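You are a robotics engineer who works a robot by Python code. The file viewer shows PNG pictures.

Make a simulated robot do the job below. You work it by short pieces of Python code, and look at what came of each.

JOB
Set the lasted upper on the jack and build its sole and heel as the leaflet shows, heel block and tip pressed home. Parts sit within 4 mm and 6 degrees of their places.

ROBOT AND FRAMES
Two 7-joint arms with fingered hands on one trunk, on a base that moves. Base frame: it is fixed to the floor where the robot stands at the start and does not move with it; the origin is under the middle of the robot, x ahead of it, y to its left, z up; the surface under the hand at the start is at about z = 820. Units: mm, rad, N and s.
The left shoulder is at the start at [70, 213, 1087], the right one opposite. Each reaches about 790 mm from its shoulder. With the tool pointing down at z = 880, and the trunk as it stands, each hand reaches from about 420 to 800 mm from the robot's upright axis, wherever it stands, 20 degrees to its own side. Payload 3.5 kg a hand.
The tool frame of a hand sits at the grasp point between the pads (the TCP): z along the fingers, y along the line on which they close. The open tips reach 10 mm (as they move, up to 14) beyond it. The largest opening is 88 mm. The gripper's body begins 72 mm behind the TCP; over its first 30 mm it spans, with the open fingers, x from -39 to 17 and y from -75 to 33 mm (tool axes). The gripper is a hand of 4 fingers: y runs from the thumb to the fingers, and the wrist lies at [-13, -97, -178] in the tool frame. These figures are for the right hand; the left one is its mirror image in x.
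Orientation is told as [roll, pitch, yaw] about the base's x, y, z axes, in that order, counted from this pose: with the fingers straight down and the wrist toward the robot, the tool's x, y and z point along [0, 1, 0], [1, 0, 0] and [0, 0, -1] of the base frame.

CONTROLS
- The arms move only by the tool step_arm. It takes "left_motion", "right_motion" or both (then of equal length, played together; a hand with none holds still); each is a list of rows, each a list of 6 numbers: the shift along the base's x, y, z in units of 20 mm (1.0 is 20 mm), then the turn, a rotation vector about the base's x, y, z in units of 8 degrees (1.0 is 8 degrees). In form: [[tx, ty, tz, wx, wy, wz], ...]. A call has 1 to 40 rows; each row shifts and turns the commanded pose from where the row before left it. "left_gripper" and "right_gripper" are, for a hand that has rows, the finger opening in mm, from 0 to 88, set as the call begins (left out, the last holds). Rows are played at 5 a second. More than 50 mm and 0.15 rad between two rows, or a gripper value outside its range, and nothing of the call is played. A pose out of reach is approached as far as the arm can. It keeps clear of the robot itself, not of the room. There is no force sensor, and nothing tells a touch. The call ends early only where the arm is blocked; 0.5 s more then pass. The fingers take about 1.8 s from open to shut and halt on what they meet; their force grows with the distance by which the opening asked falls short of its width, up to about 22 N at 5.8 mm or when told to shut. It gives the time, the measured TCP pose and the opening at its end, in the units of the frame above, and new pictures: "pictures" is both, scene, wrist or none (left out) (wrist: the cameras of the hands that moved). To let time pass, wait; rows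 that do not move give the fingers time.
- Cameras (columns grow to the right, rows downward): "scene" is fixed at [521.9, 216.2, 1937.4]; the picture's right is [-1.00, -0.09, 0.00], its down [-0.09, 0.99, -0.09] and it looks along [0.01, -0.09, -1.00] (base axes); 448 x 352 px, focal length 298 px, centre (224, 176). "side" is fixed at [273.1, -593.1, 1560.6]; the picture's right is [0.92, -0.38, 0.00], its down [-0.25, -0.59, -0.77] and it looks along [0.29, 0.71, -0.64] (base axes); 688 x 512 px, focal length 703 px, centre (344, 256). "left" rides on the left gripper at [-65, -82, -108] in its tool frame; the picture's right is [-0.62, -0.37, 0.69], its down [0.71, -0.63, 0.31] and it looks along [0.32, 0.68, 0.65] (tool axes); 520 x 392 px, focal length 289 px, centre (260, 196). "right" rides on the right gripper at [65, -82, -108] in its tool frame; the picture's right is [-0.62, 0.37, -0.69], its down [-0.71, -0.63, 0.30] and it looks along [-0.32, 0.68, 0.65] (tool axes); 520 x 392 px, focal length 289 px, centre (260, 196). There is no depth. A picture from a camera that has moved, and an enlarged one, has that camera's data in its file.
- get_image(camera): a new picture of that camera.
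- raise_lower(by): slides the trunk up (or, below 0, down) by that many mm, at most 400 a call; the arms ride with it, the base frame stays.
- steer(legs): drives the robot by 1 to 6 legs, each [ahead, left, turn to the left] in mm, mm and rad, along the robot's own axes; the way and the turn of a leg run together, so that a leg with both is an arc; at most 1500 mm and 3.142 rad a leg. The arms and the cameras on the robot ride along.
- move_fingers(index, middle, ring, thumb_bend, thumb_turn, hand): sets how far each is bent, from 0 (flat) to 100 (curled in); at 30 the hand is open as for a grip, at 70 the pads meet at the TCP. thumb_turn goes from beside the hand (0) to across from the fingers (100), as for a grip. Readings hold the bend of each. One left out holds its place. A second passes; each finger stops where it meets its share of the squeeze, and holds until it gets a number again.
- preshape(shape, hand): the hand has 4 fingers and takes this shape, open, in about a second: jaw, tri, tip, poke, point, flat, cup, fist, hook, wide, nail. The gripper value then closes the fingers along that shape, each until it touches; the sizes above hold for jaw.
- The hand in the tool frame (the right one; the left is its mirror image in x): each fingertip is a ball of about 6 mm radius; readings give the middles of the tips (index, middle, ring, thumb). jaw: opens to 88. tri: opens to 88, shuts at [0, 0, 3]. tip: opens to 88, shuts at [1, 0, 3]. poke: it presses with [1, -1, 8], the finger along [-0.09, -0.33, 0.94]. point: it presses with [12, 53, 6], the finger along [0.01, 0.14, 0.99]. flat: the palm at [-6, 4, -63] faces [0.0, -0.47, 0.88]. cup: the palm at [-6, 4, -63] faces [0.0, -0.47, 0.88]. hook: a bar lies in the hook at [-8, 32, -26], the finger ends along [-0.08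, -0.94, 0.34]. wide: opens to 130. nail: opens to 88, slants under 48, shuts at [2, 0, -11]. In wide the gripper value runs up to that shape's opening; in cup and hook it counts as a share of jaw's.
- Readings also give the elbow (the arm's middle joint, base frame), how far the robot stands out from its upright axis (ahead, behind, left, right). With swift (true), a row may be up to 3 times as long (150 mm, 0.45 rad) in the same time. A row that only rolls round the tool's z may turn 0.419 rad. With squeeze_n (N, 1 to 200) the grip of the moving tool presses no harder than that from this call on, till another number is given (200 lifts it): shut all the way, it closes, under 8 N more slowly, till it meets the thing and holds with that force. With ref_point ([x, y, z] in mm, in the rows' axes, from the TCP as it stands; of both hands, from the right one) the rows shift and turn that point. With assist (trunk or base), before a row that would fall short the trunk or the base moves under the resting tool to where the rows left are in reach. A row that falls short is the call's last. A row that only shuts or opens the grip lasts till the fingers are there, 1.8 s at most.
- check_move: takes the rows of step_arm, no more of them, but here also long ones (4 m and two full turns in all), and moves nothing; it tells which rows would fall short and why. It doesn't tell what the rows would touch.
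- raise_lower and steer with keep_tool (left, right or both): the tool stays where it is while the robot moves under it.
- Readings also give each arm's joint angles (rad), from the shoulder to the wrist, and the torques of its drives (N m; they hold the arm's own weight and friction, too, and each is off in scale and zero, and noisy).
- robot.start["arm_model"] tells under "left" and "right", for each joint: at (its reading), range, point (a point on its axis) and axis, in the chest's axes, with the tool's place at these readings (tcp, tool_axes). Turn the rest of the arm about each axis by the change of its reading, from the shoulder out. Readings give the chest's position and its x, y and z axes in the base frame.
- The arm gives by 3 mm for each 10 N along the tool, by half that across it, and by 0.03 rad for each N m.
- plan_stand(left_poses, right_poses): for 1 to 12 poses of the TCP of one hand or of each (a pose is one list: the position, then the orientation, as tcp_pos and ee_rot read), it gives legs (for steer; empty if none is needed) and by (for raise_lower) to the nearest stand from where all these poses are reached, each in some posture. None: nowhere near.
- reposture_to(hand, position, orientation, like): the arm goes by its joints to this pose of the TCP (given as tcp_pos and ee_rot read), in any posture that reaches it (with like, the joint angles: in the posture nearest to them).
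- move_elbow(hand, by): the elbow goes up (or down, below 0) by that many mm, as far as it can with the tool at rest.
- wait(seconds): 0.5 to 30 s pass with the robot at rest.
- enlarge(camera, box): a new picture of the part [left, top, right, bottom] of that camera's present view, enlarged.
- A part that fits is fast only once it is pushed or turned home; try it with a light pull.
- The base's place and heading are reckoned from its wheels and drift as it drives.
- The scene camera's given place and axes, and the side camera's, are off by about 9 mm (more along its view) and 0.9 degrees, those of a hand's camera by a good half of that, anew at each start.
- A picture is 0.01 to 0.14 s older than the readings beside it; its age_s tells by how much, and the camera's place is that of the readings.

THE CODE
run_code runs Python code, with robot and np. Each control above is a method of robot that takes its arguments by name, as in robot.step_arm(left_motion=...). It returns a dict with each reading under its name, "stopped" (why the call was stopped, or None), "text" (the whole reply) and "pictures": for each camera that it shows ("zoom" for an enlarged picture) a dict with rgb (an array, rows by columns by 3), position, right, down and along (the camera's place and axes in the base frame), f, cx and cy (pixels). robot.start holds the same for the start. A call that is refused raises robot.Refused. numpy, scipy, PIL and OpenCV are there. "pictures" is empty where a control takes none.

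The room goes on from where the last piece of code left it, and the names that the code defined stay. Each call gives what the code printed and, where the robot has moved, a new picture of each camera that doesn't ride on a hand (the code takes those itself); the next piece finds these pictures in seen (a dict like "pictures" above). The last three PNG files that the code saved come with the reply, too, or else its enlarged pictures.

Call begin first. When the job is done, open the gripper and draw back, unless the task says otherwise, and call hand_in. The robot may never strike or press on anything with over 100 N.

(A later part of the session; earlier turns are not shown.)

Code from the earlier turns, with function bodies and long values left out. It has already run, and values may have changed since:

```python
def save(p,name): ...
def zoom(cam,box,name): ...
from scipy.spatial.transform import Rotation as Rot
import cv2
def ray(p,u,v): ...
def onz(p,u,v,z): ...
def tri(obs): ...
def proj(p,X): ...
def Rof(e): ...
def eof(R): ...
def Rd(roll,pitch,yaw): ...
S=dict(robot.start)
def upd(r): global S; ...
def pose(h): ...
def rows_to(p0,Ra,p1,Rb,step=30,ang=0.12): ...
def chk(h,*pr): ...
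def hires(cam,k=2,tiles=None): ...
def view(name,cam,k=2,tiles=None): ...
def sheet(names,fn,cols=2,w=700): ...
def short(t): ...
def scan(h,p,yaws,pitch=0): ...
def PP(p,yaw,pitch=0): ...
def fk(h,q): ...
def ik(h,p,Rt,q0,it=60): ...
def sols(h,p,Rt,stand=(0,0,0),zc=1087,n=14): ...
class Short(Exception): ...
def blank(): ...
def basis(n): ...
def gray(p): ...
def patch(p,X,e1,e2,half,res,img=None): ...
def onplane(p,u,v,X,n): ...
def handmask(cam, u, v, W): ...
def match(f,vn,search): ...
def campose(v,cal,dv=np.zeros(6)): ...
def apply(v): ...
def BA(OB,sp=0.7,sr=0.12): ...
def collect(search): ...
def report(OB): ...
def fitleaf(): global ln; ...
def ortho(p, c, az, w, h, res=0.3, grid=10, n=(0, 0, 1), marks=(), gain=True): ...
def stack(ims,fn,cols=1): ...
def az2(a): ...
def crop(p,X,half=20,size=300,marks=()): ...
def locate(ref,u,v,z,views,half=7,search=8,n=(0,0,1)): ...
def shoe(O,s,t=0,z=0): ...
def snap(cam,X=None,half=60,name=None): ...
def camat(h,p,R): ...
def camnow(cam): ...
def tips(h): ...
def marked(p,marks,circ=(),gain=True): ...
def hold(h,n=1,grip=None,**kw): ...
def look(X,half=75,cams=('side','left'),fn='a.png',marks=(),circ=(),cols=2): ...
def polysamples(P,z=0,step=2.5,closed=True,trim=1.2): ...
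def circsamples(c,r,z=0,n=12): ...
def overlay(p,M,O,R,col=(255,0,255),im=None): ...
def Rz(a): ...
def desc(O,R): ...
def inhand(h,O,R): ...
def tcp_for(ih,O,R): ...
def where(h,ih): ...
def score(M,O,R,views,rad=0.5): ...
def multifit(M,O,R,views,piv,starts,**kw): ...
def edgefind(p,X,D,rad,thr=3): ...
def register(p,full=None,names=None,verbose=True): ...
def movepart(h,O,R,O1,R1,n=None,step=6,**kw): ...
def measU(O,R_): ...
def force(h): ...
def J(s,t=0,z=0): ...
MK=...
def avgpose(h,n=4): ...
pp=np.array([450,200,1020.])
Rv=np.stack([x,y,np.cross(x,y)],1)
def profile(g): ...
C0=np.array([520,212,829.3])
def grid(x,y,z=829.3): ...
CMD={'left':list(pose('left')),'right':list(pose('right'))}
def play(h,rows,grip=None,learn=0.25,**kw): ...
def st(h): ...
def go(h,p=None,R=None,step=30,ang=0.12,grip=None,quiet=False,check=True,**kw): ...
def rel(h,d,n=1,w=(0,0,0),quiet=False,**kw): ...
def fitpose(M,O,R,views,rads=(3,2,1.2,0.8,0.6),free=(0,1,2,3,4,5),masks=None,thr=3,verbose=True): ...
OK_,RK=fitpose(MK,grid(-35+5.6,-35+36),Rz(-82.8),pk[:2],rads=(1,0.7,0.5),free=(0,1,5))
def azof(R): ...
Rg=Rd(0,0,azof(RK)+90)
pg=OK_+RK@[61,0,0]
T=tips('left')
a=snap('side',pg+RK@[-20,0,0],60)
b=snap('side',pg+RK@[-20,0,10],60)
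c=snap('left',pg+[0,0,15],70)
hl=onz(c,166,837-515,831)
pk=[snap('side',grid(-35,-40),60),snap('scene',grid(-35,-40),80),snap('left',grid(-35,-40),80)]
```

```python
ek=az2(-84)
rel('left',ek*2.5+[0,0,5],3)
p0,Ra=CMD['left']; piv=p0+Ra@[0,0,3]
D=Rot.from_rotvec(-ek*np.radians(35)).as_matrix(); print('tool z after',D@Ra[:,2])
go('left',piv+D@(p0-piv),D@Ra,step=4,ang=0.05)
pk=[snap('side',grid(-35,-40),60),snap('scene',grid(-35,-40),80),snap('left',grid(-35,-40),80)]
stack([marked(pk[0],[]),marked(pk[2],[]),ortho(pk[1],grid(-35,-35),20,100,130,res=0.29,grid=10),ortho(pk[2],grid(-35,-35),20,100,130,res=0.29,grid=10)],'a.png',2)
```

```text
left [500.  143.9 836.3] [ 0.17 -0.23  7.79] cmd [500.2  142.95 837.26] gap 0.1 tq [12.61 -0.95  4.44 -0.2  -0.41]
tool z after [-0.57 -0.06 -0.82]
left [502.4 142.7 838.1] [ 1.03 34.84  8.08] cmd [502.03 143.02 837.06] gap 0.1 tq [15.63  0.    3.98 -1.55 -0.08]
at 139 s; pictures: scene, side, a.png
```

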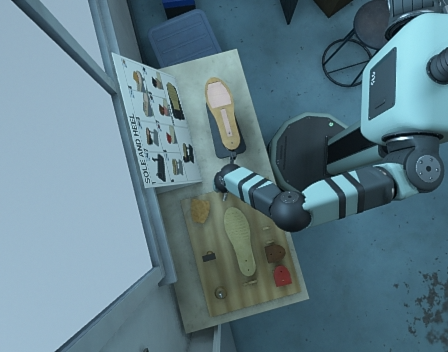

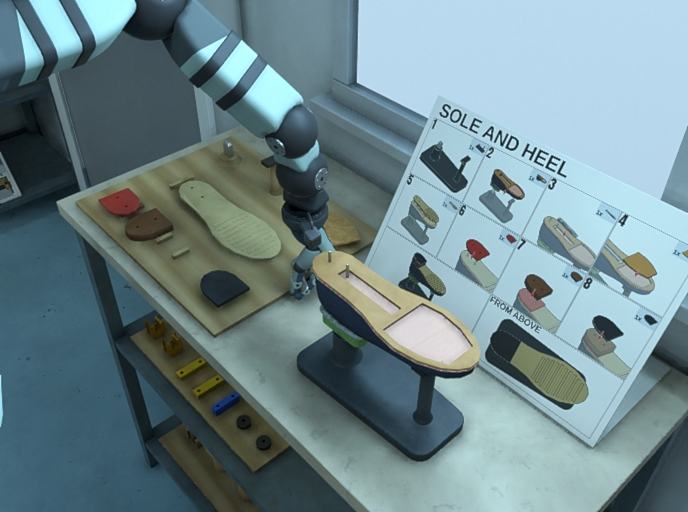

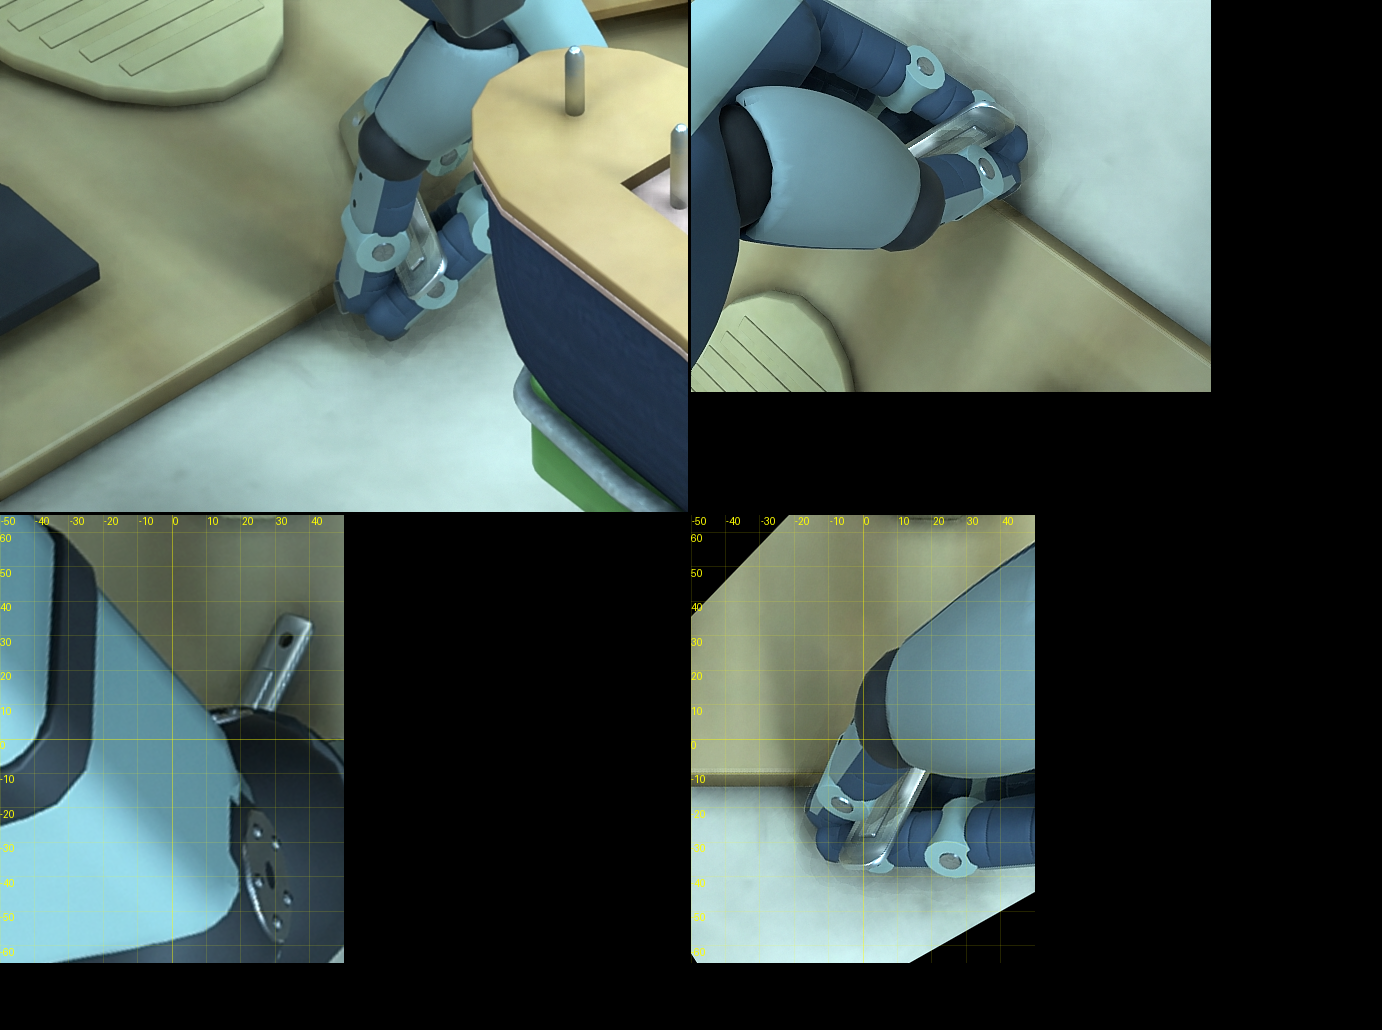

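```python
rel('left',(0,0,3.5),2)
rel('left',az2(20+70)*14,5)
for g in (6,12,18,24):
    rel('left',(0,0,2.0),1,quiet=True); hold('left',2,g); st('left')
pk=[snap('side',grid(-25,-25),60),snap('scene',grid(-25,-25),80),snap('left',grid(-25,-25),80)]
stack([marked(pk[0],[]),marked(pk[2],[]),ortho(pk[1],grid(-35,-35),20,120,130,res=0.29,grid=10),ortho(pk[2],grid(-35,-35),20,120,130,res=0.29,grid=10)],'a.png',2)
```

```text
left [501.6 143.3 840.5] [ 1.03 34.72  8.08] cmd [501.92 143.09 840.55] gap 0.1 tq [14.81 -0.67  4.11 -2.14 -0.04]
left [501.5 157.6 841.1] [ 1.03 34.72  8.08] cmd [501.82 157.22 840.69] gap 0.1 tq [14.87 -0.31  4.   -1.79 -0.06]
left [500.7 158.  843.2] [ 1.03 34.72  8.08] cmd [501.76 157.29 842.31] gap 7.2 tq [14.84 -0.78  3.89 -1.77 -0.14]
left [501.4 158.5 845.1] [ 1.03 34.72  8.08] cmd [501.55 157.52 844.41] gap 13.1 tq [14.73 -1.03  3.84 -2.07 -0.12]
left [499.9 158.4 847.2] [ 1.03 34.72  8.08] cmd [501.19 157.76 846.58] gap 18.8 tq [14.91 -0.86  4.   -1.96 -0.08]
left [500.3 157.6 848. ] [ 1.03 34.72  8.08] cmd [500.96 157.77 848.39] gap 24.0 tq [14.83 -0.79  4.03 -2.06 -0.07]
at 149 s; pictures: scene, side, a.png
```

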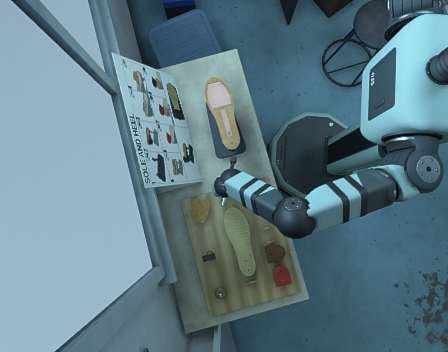

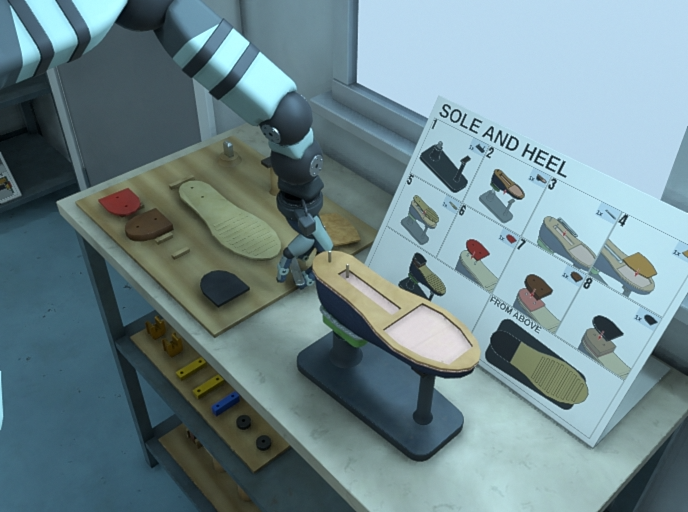

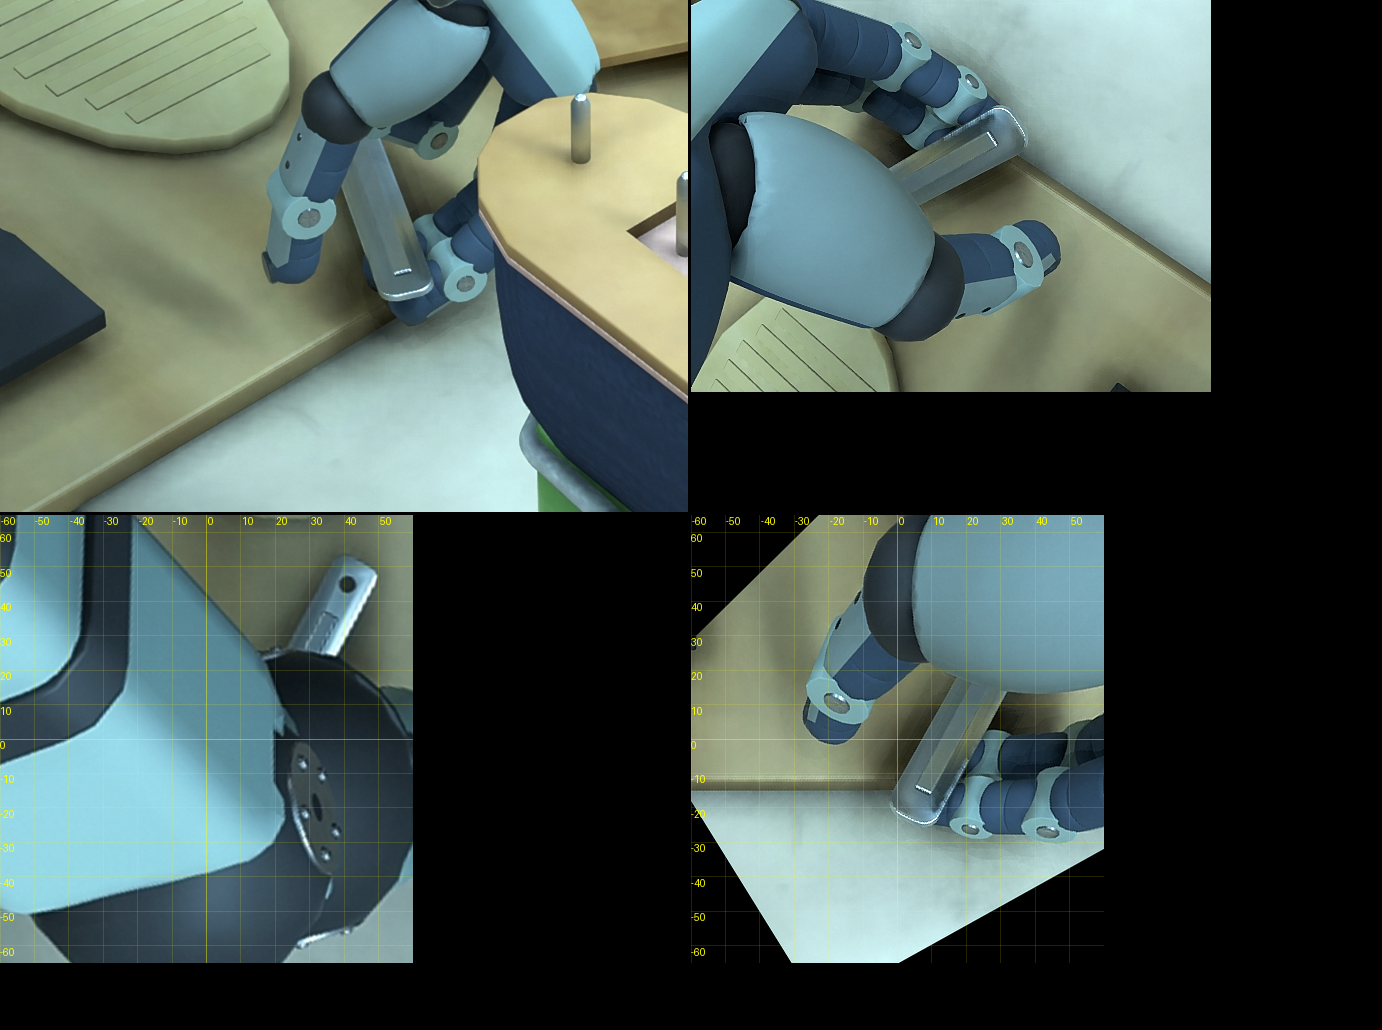

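```python
p0,Ra=CMD['left']; piv=p0+Ra@[0,19.5,4]; print(piv)
Rn=Rd(0,0,0); go('left',piv-Rn@[0,19.5,4]+[0,0,0.5],Rn,step=3,ang=0.05)
hold('left',3,32); hold('left',3,40)
pk=[snap('side',grid(-25,-25),60),snap('scene',grid(-25,-25),80),snap('left',grid(-25,-25),80)]
stack([marked(pk[0],[]),marked(pk[2],[])],'a.png',2)
```

```text
[514.56 159.77 833.99]
left [494.  160.2 838.8] [ 0.34  0.4  -0.29] cmd [494.8  159.88 838.57] gap 25.0 tq [11.44 -0.41  3.64  0.   -0.45]
at 155 s; pictures: scene, side, a.png
```

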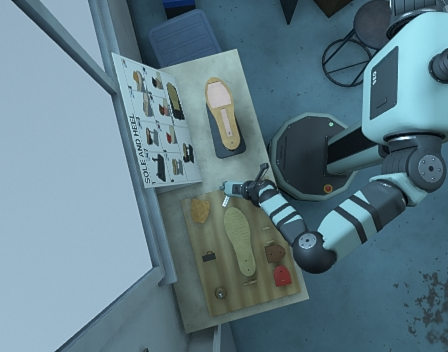

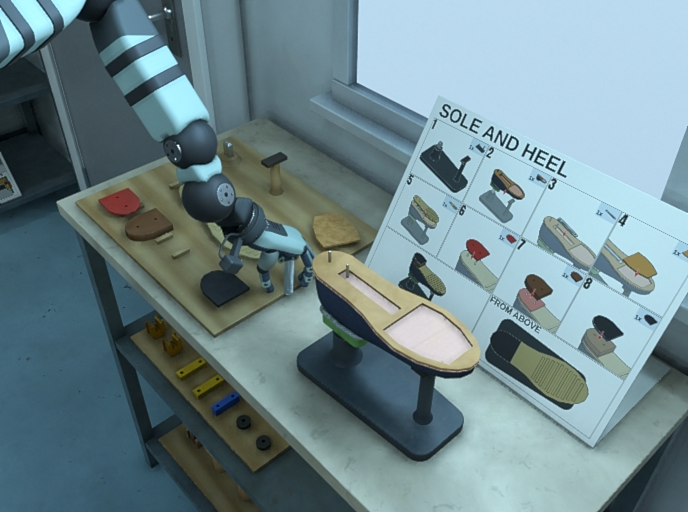

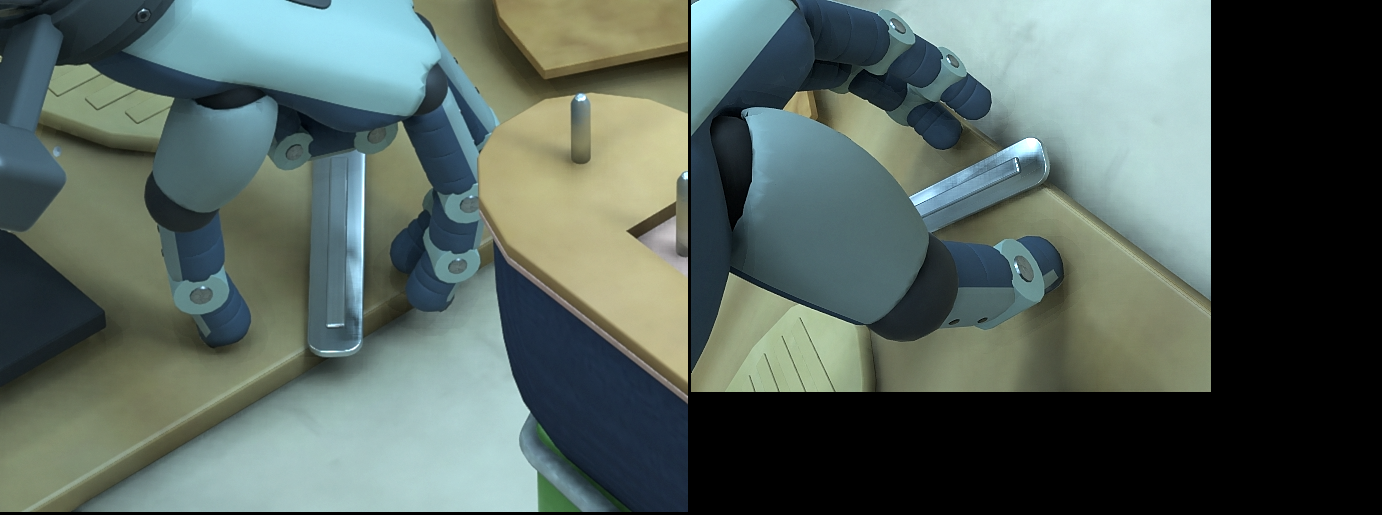

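```python
rel('left',(0,0,50),4)
upd(robot.preshape(shape='nail',hand='left')); hold('left',8,10)
go('left',(470,260,980),Rd(0,0,-20))
pk=[snap('side',grid(-15,-15),70),snap('scene',grid(-15,-15),70)]
stack([ortho(q,grid(-15,-15),20,100,100,res=0.2,grid=10) for q in pk],'b.png',2)
go('left',pp,Rv)
def profile(g=None):
    if g is not None: hold('left',5,g)
    p,R=CMD['left']; q=snap('side',p+R@[0,0,-15],40)
    c=p+R@[-2,0,-10]; n=int(70/0.15); gx=(np.arange(n)+.5-n/2)*0.15; gy=(np.arange(int(n*.7))+.5-n*.4)*0.15
    P=c+gx[None,:,None]*R[:,1]+gy[:,None,None]*R[:,2]; uv=proj(q,P)-.5
    im=cv2.remap(marked(q,[]),uv[...,0].astype(np.float32),uv[...,1].astype(np.float32),cv2.INTER_CUBIC)
    im=(255*(im/255)**0.6).astype(np.uint8)
    for a in range(-30,31,5):
        X=int(n/2+a/0.15); cv2.line(im,(X,0),(X,8),(255,255,0),1); cv2.putText(im,str(a),(X-8,20),0,0.35,(255,255,0))
    for a in range(-35,11,5):
        Y=int(n*.4+(a+10)/0.15); cv2.line(im,(0,Y),(8,Y),(255,255,0),1); cv2.putText(im,str(a),(10,Y+4),0,0.35,(255,255,0))
    print(g,S['left_finger_gap'],S['left_shape'],S['left_bend'],S['left_fingertips']); return im
ims=[profile(9)]
for b in (90,84,79):
    upd(robot.move_fingers(middle=b,hand='left')); ims.append(profile())
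stack(ims,'a.png',2)
```

```text
left [494.9 159.9 887.3] [ 0.23  0.4  -0.29] cmd [494.82 159.89 888.25] gap 39.6 tq [11.76 -2.63  5.03 -0.5  -0.43]
left [469.1 261.1 979.3] [ -0.06  -0.29 -19.82] cmd [469.77 260.28 979.83] gap 9.9 tq [ 6.93 -9.59  6.97 -0.57 -0.94]
left [ 451.9  201.3 1019.8] [-33.8    0.23 -12.38] cmd [ 450.47  200.32 1019.95] gap 9.9 tq [  6.47 -10.36   6.91  -0.02  -1.  ]
9 9.8 nail [73.0, 93.0, 95.0, 50.0, 100.0] [[-1.9, 10.2, -9.5], [6.9, -3.9, -38.8], [20.5, -5.8, -47.1], [-2.7, -10.7, -12.6]]
None 6.6 fingers [73.0, 94.0, 95.0, 50.0, 100.0] [[-1.9, 10.2, -9.5], [7.7, -6.6, -40.2], [20.5, -5.8, -47.1], [-2.7, -10.7, -12.6]]
None 7.3 fingers [73.0, 91.0, 95.0, 50.0, 100.0] [[-1.9, 10.2, -9.5], [7.6, -8.3, -35.0], [20.5, -5.8, -47.1], [-2.7, -10.7, -12.6]]
None 7.3 fingers [73.0, 87.0, 95.0, 50.0, 100.0] [[-1.9, 10.2, -9.5], [7.6, -7.5, -28.8], [20.5, -5.8, -47.1], [-2.7, -10.7, -12.6]]
at 168 s; pictures: scene, side, b.png, a.png
```

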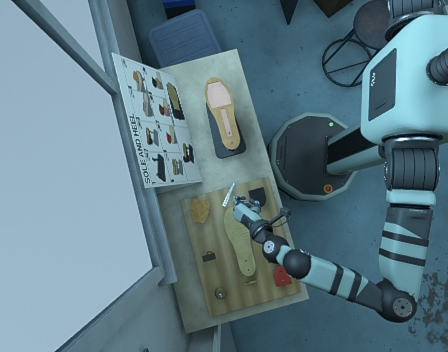

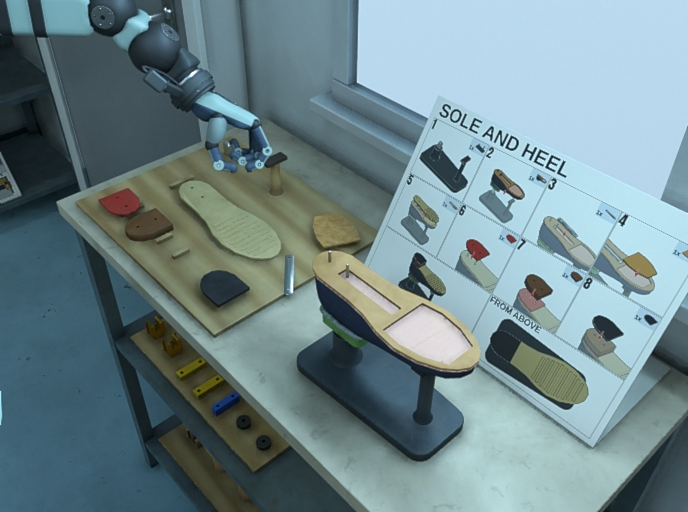

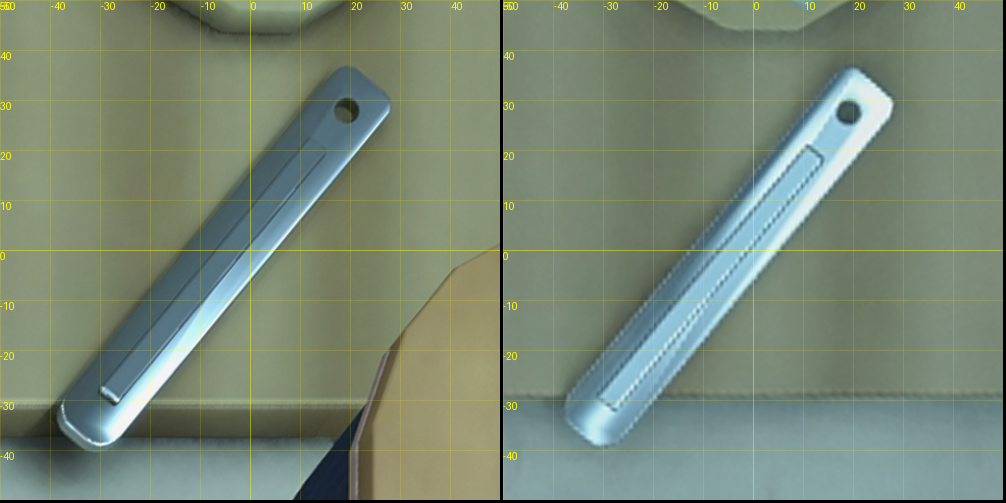

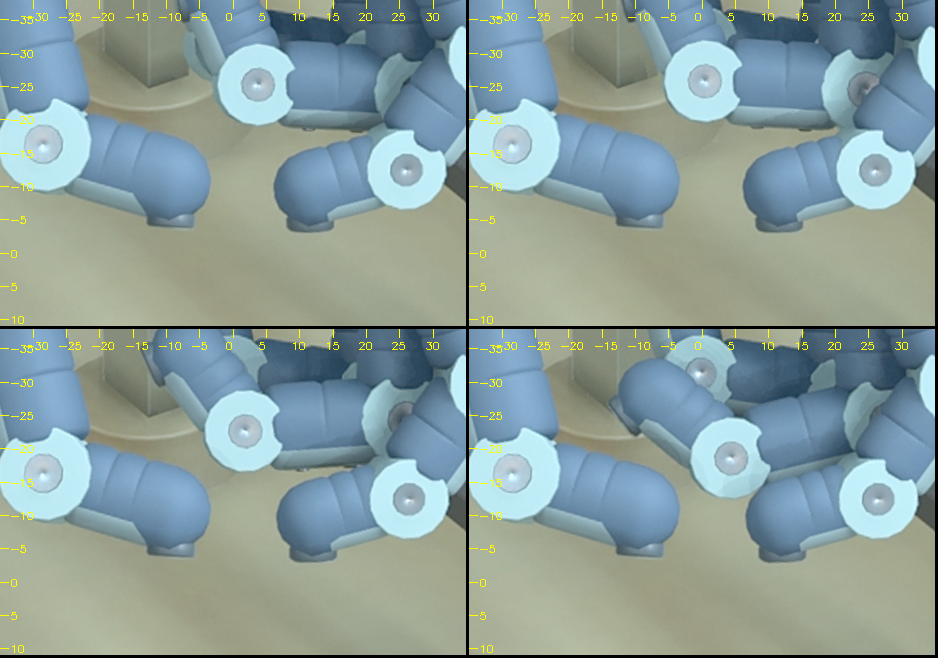

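```python
upd(robot.wait(seconds=1)); ims=[profile()]
for b in (76,73,70):
    upd(robot.move_fingers(middle=b,hand='left')); upd(robot.wait(seconds=0.7)); ims.append(profile())
stack(ims,'a.png',2)
```

```text
None 7.3 fingers [73.0, 85.0, 95.0, 50.0, 100.0] [[-1.9, 10.2, -9.5], [8.0, -8.9, -24.2], [20.5, -5.8, -47.1], [-2.7, -10.7, -12.6]]
None 7.0 fingers [73.0, 81.0, 95.0, 50.0, 100.0] [[-1.9, 10.2, -9.5], [8.2, -6.6, -15.6], [20.5, -5.8, -47.1], [-2.1, -11.5, -10.5]]
None 7.1 fingers [73.0, 77.0, 95.0, 50.0, 100.0] [[-3.4, 10.4, -10.4], [9.0, -4.0, -9.0], [20.5, -5.8, -47.1], [-1.7, -11.1, -12.4]]
None 7.3 fingers [73.0, 73.0, 95.0, 50.0, 100.0] [[-1.4, 10.8, -10.4], [8.6, 1.3, -1.1], [20.5, -5.8, -47.1], [-2.1, -10.3, -12.2]]
at 175 s; pictures: scene, side, a.png
```

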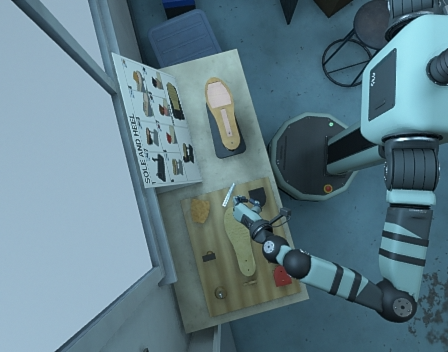

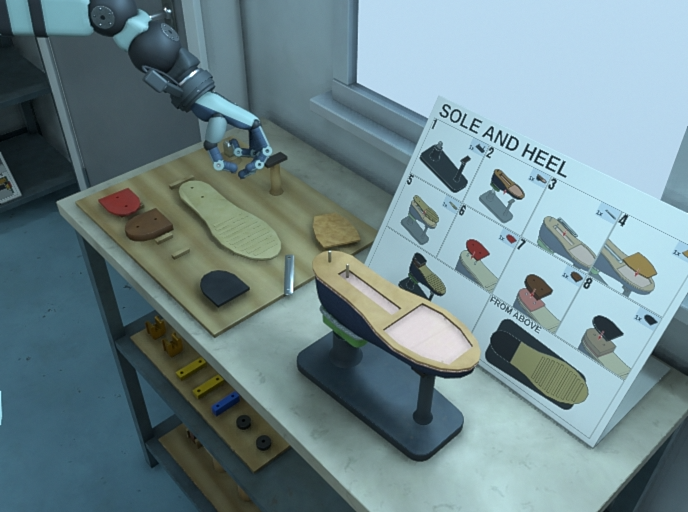

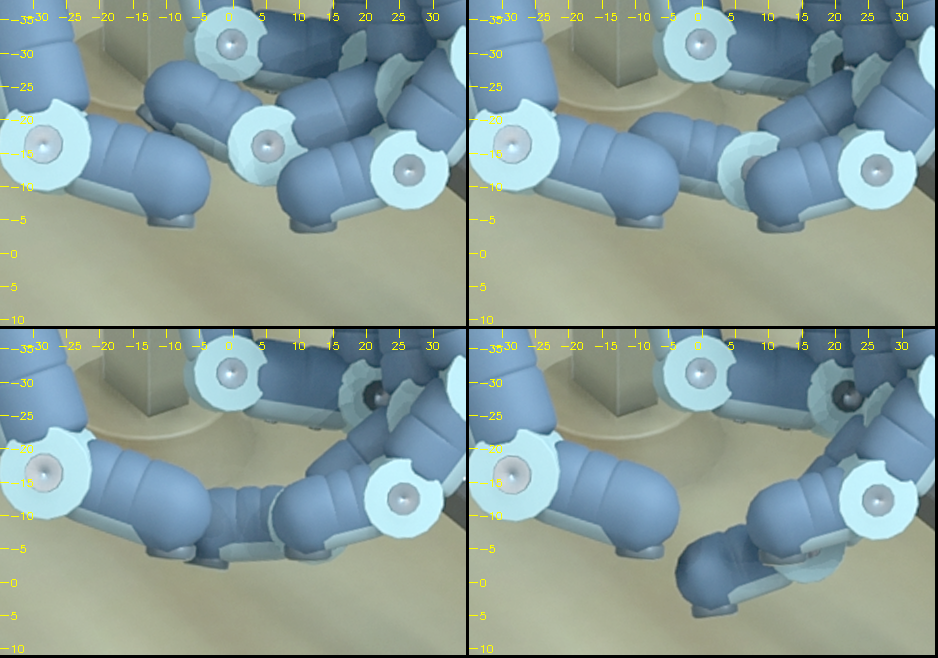

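```python
upd(robot.preshape(shape='nail',hand='left')); hold('left',8,22)
OK_,RK=fitpose(MK,grid(-15+19.1,-15+27.8),Rz(20-129.6),pk,rads=(1,0.7,0.5),free=(0,1,5)); print(desc(OK_,RK))
pin_=OK_+RK@[35.5,0,0]; Rg=Rd(0,-1.5,azof(RK)+90); mid=np.array([-2.3,0.3,-3.5])
pg=np.r_[pin_[:2],827.4]-Rg@mid; print(pg)
go('left',(490,200,930),Rg); go('left',pg+[0,0,30],Rg); go('left',pg+[0,0,6],Rg,step=8)
T=tips('left')
ps=look(pin_+[0,0,6],40,cams=('side','left'),marks=[pin_])
```

```text
fit n [87, 84] of 90 med 0.17 inl 0.72 dx [ 0.01 -0.02 -0.46]
O [519.72 225.33 829.3 ] roll,pitch,az [   0.      0.   -110.06]
[508.13 194.22 823.89]
left [489.5 198.7 931. ] [  0.29  -1.6  -20.05] cmd [489.88 199.67 930.25] gap 22.1 tq [ 9.53 -4.74  5.62 -0.31 -0.74]
left [509.  192.8 854.1] [  0.17  -1.55 -20.11] cmd [508.35 193.86 853.95] gap 22.1 tq [10.73 -2.22  4.65 -0.67 -0.88]
left [508.4 194.9 831. ] [  0.17  -1.55 -20.11] cmd [508.2  194.39 830.17] gap 22.1 tq [11.   -1.76  4.58 -0.53 -0.93]
at 183 s; pictures: scene, side, a.png
```

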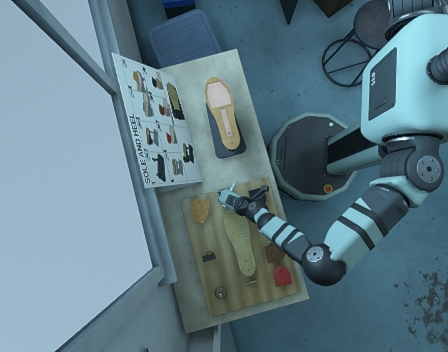

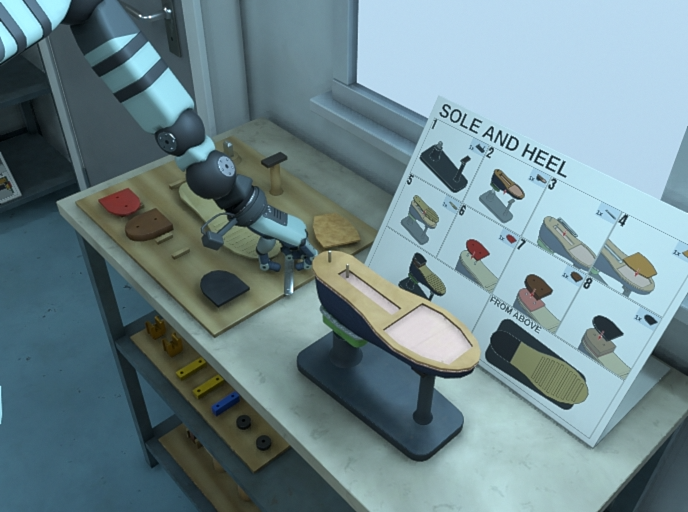

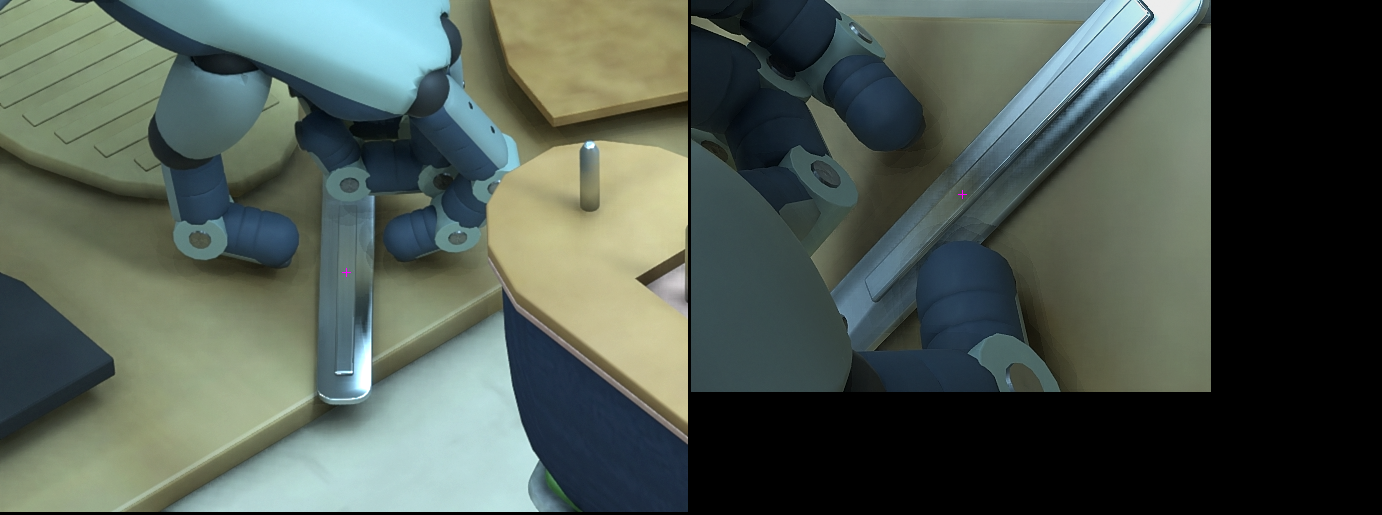

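```python
rel('left',Rg[:,1]*0.7+[0,0,-3.5],3,learn=0); t0=S['left_joint torques'][0]
for i in range(6):
    rel('left',(0,0,-1.0),2,learn=0)
    if S['left_joint torques'][0]<t0-1.5: break
hold('left',6,0,squeeze_n=6); st('left'); print(S['left_fingertips'])
a=snap('side',pin_,40)
upd(robot.move_fingers(middle=77,hand='left')); upd(robot.wait(seconds=2.5)); print(S['left_bend'],S['left_fingertips'])
b=snap('side',pin_,40)
stack([marked(a,[pin_]),marked(b,[pin_])],'a.png',2)
```

```text
left [508.4 195.1 827.5] [  0.17  -1.6  -20.11] cmd [508.86 194.15 826.69] gap 22.1 tq [11.12 -1.68  4.45 -0.61 -0.91]
left [508.5 195.  825.5] [  0.23  -1.43 -20.17] cmd [508.86 194.15 825.69] gap 22.1 tq [11.16 -1.61  4.44 -0.65 -0.84]
left [509.5 193.3 824.9] [  0.23  -1.43 -20.17] cmd [508.86 194.15 824.69] gap 22.1 tq [11.04 -1.68  4.5  -0.69 -0.91]
left [509.5 192.9 824.5] [  0.23  -1.43 -20.17] cmd [508.86 194.15 823.69] gap 22.1 tq [10.51 -1.78  4.27 -0.45 -0.84]
left [508.1 194.3 823.5] [  0.17  -1.55 -20.11] cmd [508.86 194.15 822.69] gap 22.1 tq [10.12 -1.46  3.55 -0.53 -0.43]
left [508.5 194.7 823.7] [  0.17  -1.55 -20.11] cmd [508.86 194.15 821.69] gap 22.0 tq [ 9.83 -1.45  2.93 -0.37 -0.13]
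left [508.3 194.6 823.5] [  0.23  -1.66 -20.  ] cmd [508.86 194.15 820.69] gap 23.0 tq [ 8.72 -1.42  2.66  0.43 -0.09]
left [511.  193.7 823.6] [  0.    -1.55 -20.05] cmd [508.86 194.15 820.69] gap 10.3 tq [ 8.38 -0.98  2.12  0.52  0.22]
[[-2.9, 8.4, -10.9], [7.2, -2.3, -45.5], [20.1, -6.3, -50.2], [-1.9, -13.9, -12.6]]
[74.0, 91.0, 100.0, 50.0, 100.0] [[-3.3, 10.6, -11.1], [7.9, -3.8, -37.1], [20.8, -5.7, -53.4], [-1.9, -13.3, -12.8]]
at 194 s; pictures: scene, side, a.png
```

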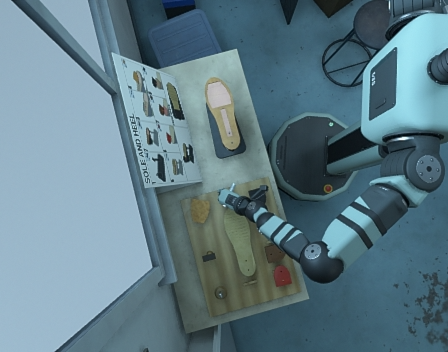

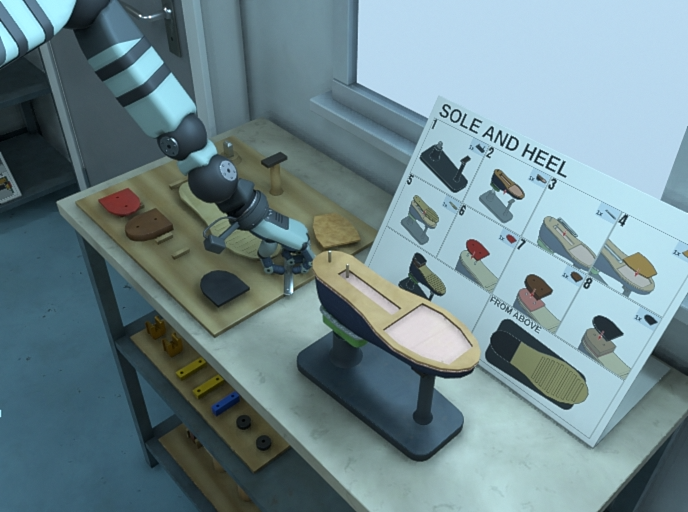

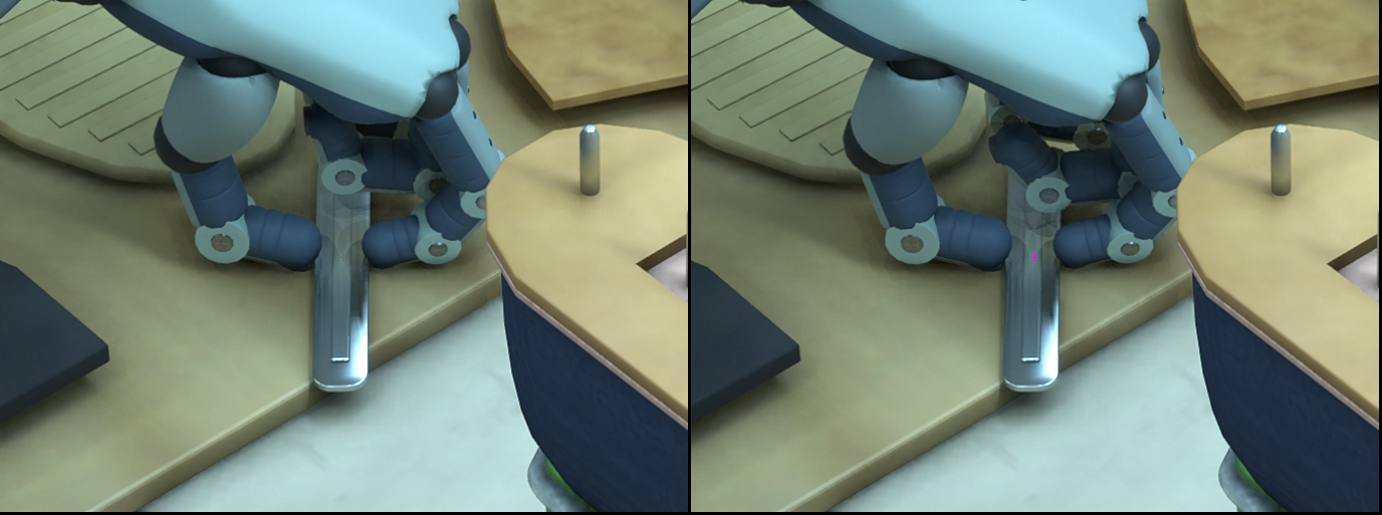

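```python
rel('left',(0,0,2.2),2,learn=0)
upd(robot.preshape(shape='nail',hand='left')) if False else None
hold('left',8,0,squeeze_n=7); st('left'); print(S['left_shape'],S['left_bend'],S['left_fingertips'])
a=snap('side',pin_,30); b=snap('left',pin_,25)
stack([marked(a,[pin_]),marked(b,[pin_])],'a.png',2)
```

```text
left [509.2 192.4 824.1] [  0.11  -1.43 -19.88] cmd [508.86 194.15 822.89] gap 7.9 tq [ 9.78 -0.69  2.98 -0.1  -0.31]
left [508.8 193.9 824.4] [  0.11  -1.43 -19.88] cmd [508.86 194.15 822.89] gap 11.2 tq [ 9.76 -1.24  3.27 -0.12 -0.33]
nail [74.0, 100.0, 100.0, 50.0, 100.0] [[-3.3, 10.6, -11.1], [7.7, -2.9, -48.3], [21.2, -4.4, -54.8], [-2.0, -13.1, -12.7]]
at 196 s; pictures: scene, side, a.png
```

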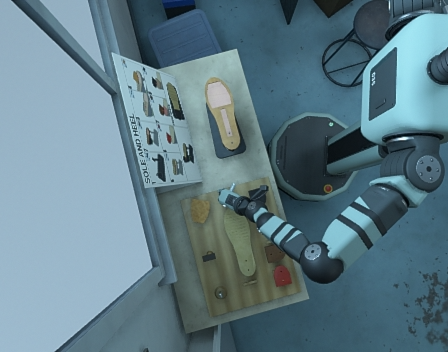

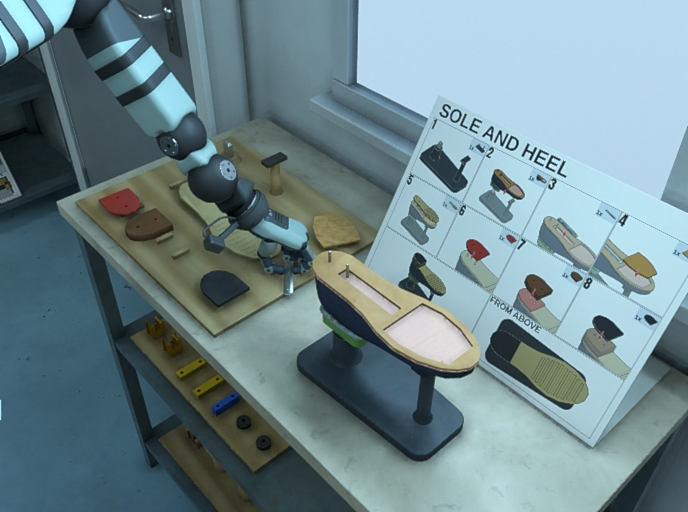

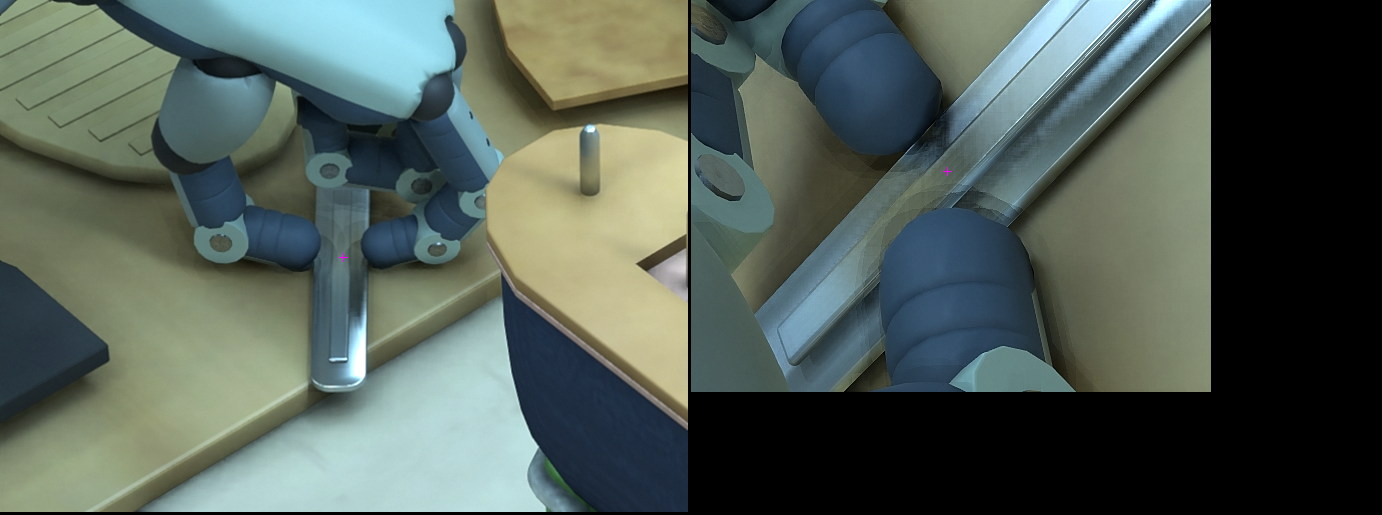

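```python
rel('left',(0,0,9),3,learn=0); print(S['left_bend'],S['left_fingertips'])
def measK(O,R,cams=('side','left','scene'),rads=(2,1.2,0.8,0.5),half=60):
    ps={c:snap(c,O+R@[40,0,0],half) for c in cams}
    return ps
ps=measK(OK_+[0,0,7],RK)
toe,e=tri([(ps['side'],*proj(ps['side'],OK_+RK@[83,0,7]))]*1+[(ps['left'],*proj(ps['left'],OK_+RK@[83,0,7]))])
stack([overlay(ps[c],MK,OK_+[0,0,7.3]-RK@[0,1.2,0],RK) for c in('side','left')],'a.png',2)
```

```text
left [506.9 194.  832.6] [  0.11  -1.38 -19.88] cmd [508.86 194.15 831.89] gap 10.5 tq [11.22 -1.6   4.38 -0.45 -0.79]
[74.0, 100.0, 100.0, 50.0, 100.0] [[-3.3, 10.6, -11.1], [7.7, -2.9, -48.3], [21.2, -4.4, -54.8], [-2.0, -13.1, -12.7]]
at 197 s; pictures: scene, side, a.png
```

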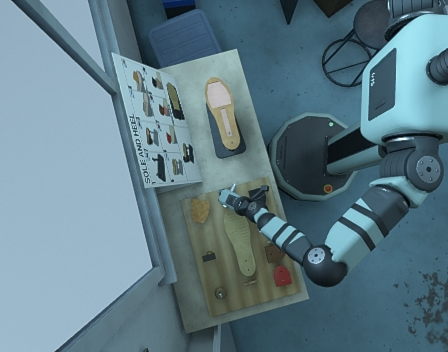

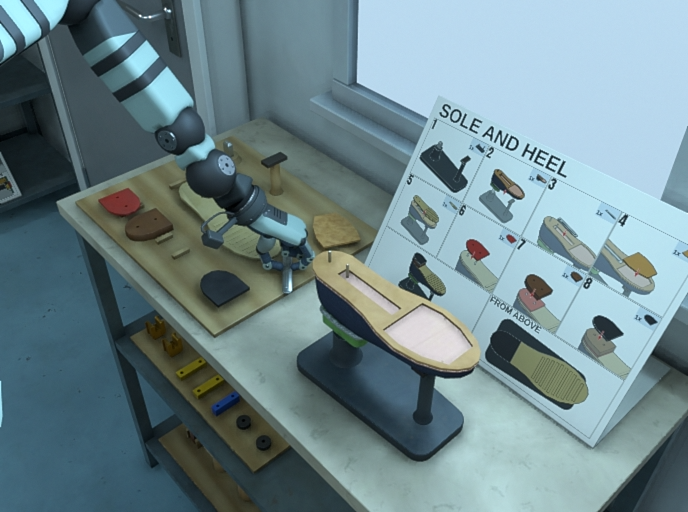

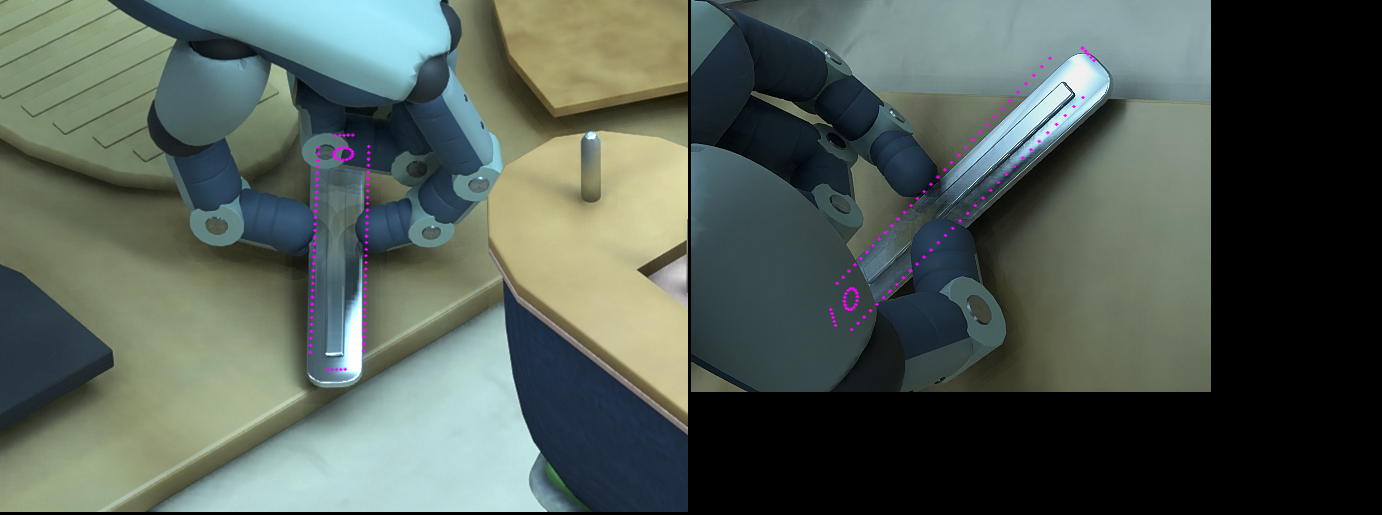

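```python
for i in range(4):
    upd(robot.move_fingers(middle=77,hand='left')); print(S['left_bend'],S['left_fingertips'],S['left_finger_gap'])
upd(robot.wait(seconds=1.5)); print(S['left_bend'],S['left_fingertips'])
ps=measK(OK_+[0,0,7],RK)
stack([overlay(ps[c],MK,OK_+[0,0,7.3]-RK@[0,2.2,0],RK) for c in('side','left')],'a.png',2)
```

```text
[74.0, 96.0, 100.0, 50.0, 100.0] [[-3.3, 10.6, -11.1], [8.2, -3.9, -44.2], [21.2, -4.4, -54.8], [-2.0, -13.1, -12.7]] 7.6
[74.0, 92.0, 100.0, 50.0, 100.0] [[-3.3, 10.6, -11.1], [7.6, -2.5, -39.0], [21.2, -4.4, -54.8], [-2.0, -13.1, -12.7]] 7.6
[74.0, 90.0, 100.0, 50.0, 100.0] [[-3.3, 10.6, -11.1], [7.7, -5.6, -34.4], [21.2, -4.4, -54.8], [-2.0, -13.1, -12.7]] 7.6
[74.0, 88.0, 100.0, 50.0, 100.0] [[-3.3, 10.6, -11.1], [6.9, -5.8, -32.4], [21.2, -4.4, -54.8], [-2.0, -13.1, -12.7]] 7.6
[74.0, 88.0, 100.0, 50.0, 100.0] [[-3.3, 10.6, -11.1], [6.9, -5.8, -32.4], [21.2, -4.4, -54.8], [-2.0, -13.1, -12.7]]
at 202 s; pictures: scene, side, a.png
```

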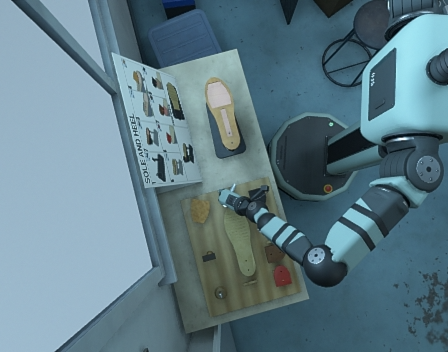

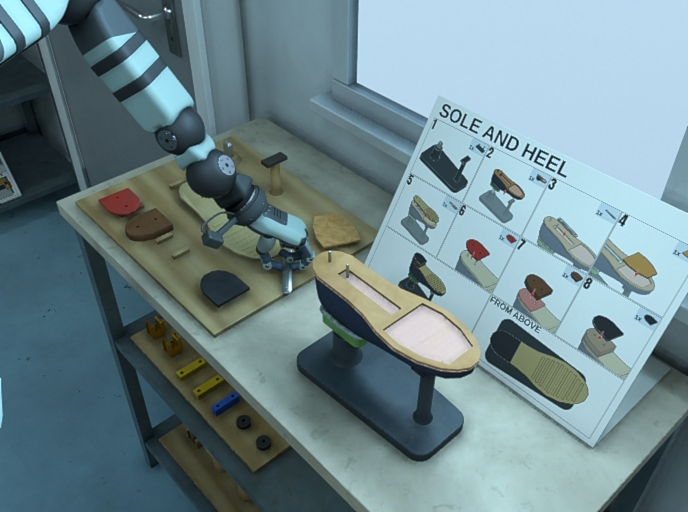

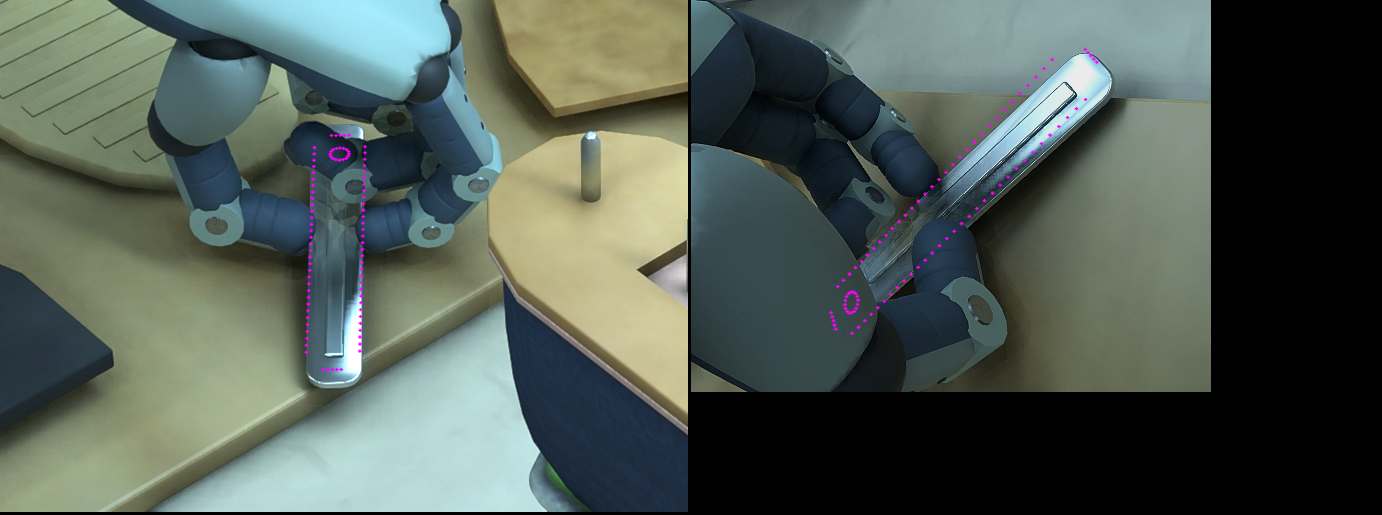

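```python
for b in (76,75,74,73):
    upd(robot.move_fingers(middle=b,hand='left')); print(b,S['left_bend'],S['left_fingertips'],S['left_finger_gap'])
    if S['left_bend'][1]<82: break
ps=measK(OK_+[0,0,7],RK)
stack([overlay(ps[c],MK,OK_+[0,0,7.3]-RK@[0,2.2,0],RK) for c in('side','left')],'a.png',2)
```

```text
76 [74.0, 87.0, 100.0, 50.0, 100.0] [[-3.3, 10.6, -11.1], [6.8, -5.7, -29.2], [21.2, -4.4, -54.8], [-2.0, -13.1, -12.7]] 7.6
75 [74.0, 85.0, 100.0, 50.0, 100.0] [[-3.3, 10.6, -11.1], [6.6, -6.5, -25.2], [21.2, -4.4, -54.8], [-2.0, -13.1, -12.7]] 7.6
74 [74.0, 83.0, 100.0, 50.0, 100.0] [[-3.3, 10.6, -11.1], [8.0, -7.0, -21.4], [21.2, -4.4, -54.8], [-2.0, -13.1, -12.7]] 7.6
73 [74.0, 81.0, 100.0, 50.0, 100.0] [[-3.3, 10.6, -11.1], [7.7, -5.6, -18.5], [21.2, -4.4, -54.8], [-2.0, -13.1, -12.7]] 7.6
at 206 s; pictures: scene, side, a.png
```

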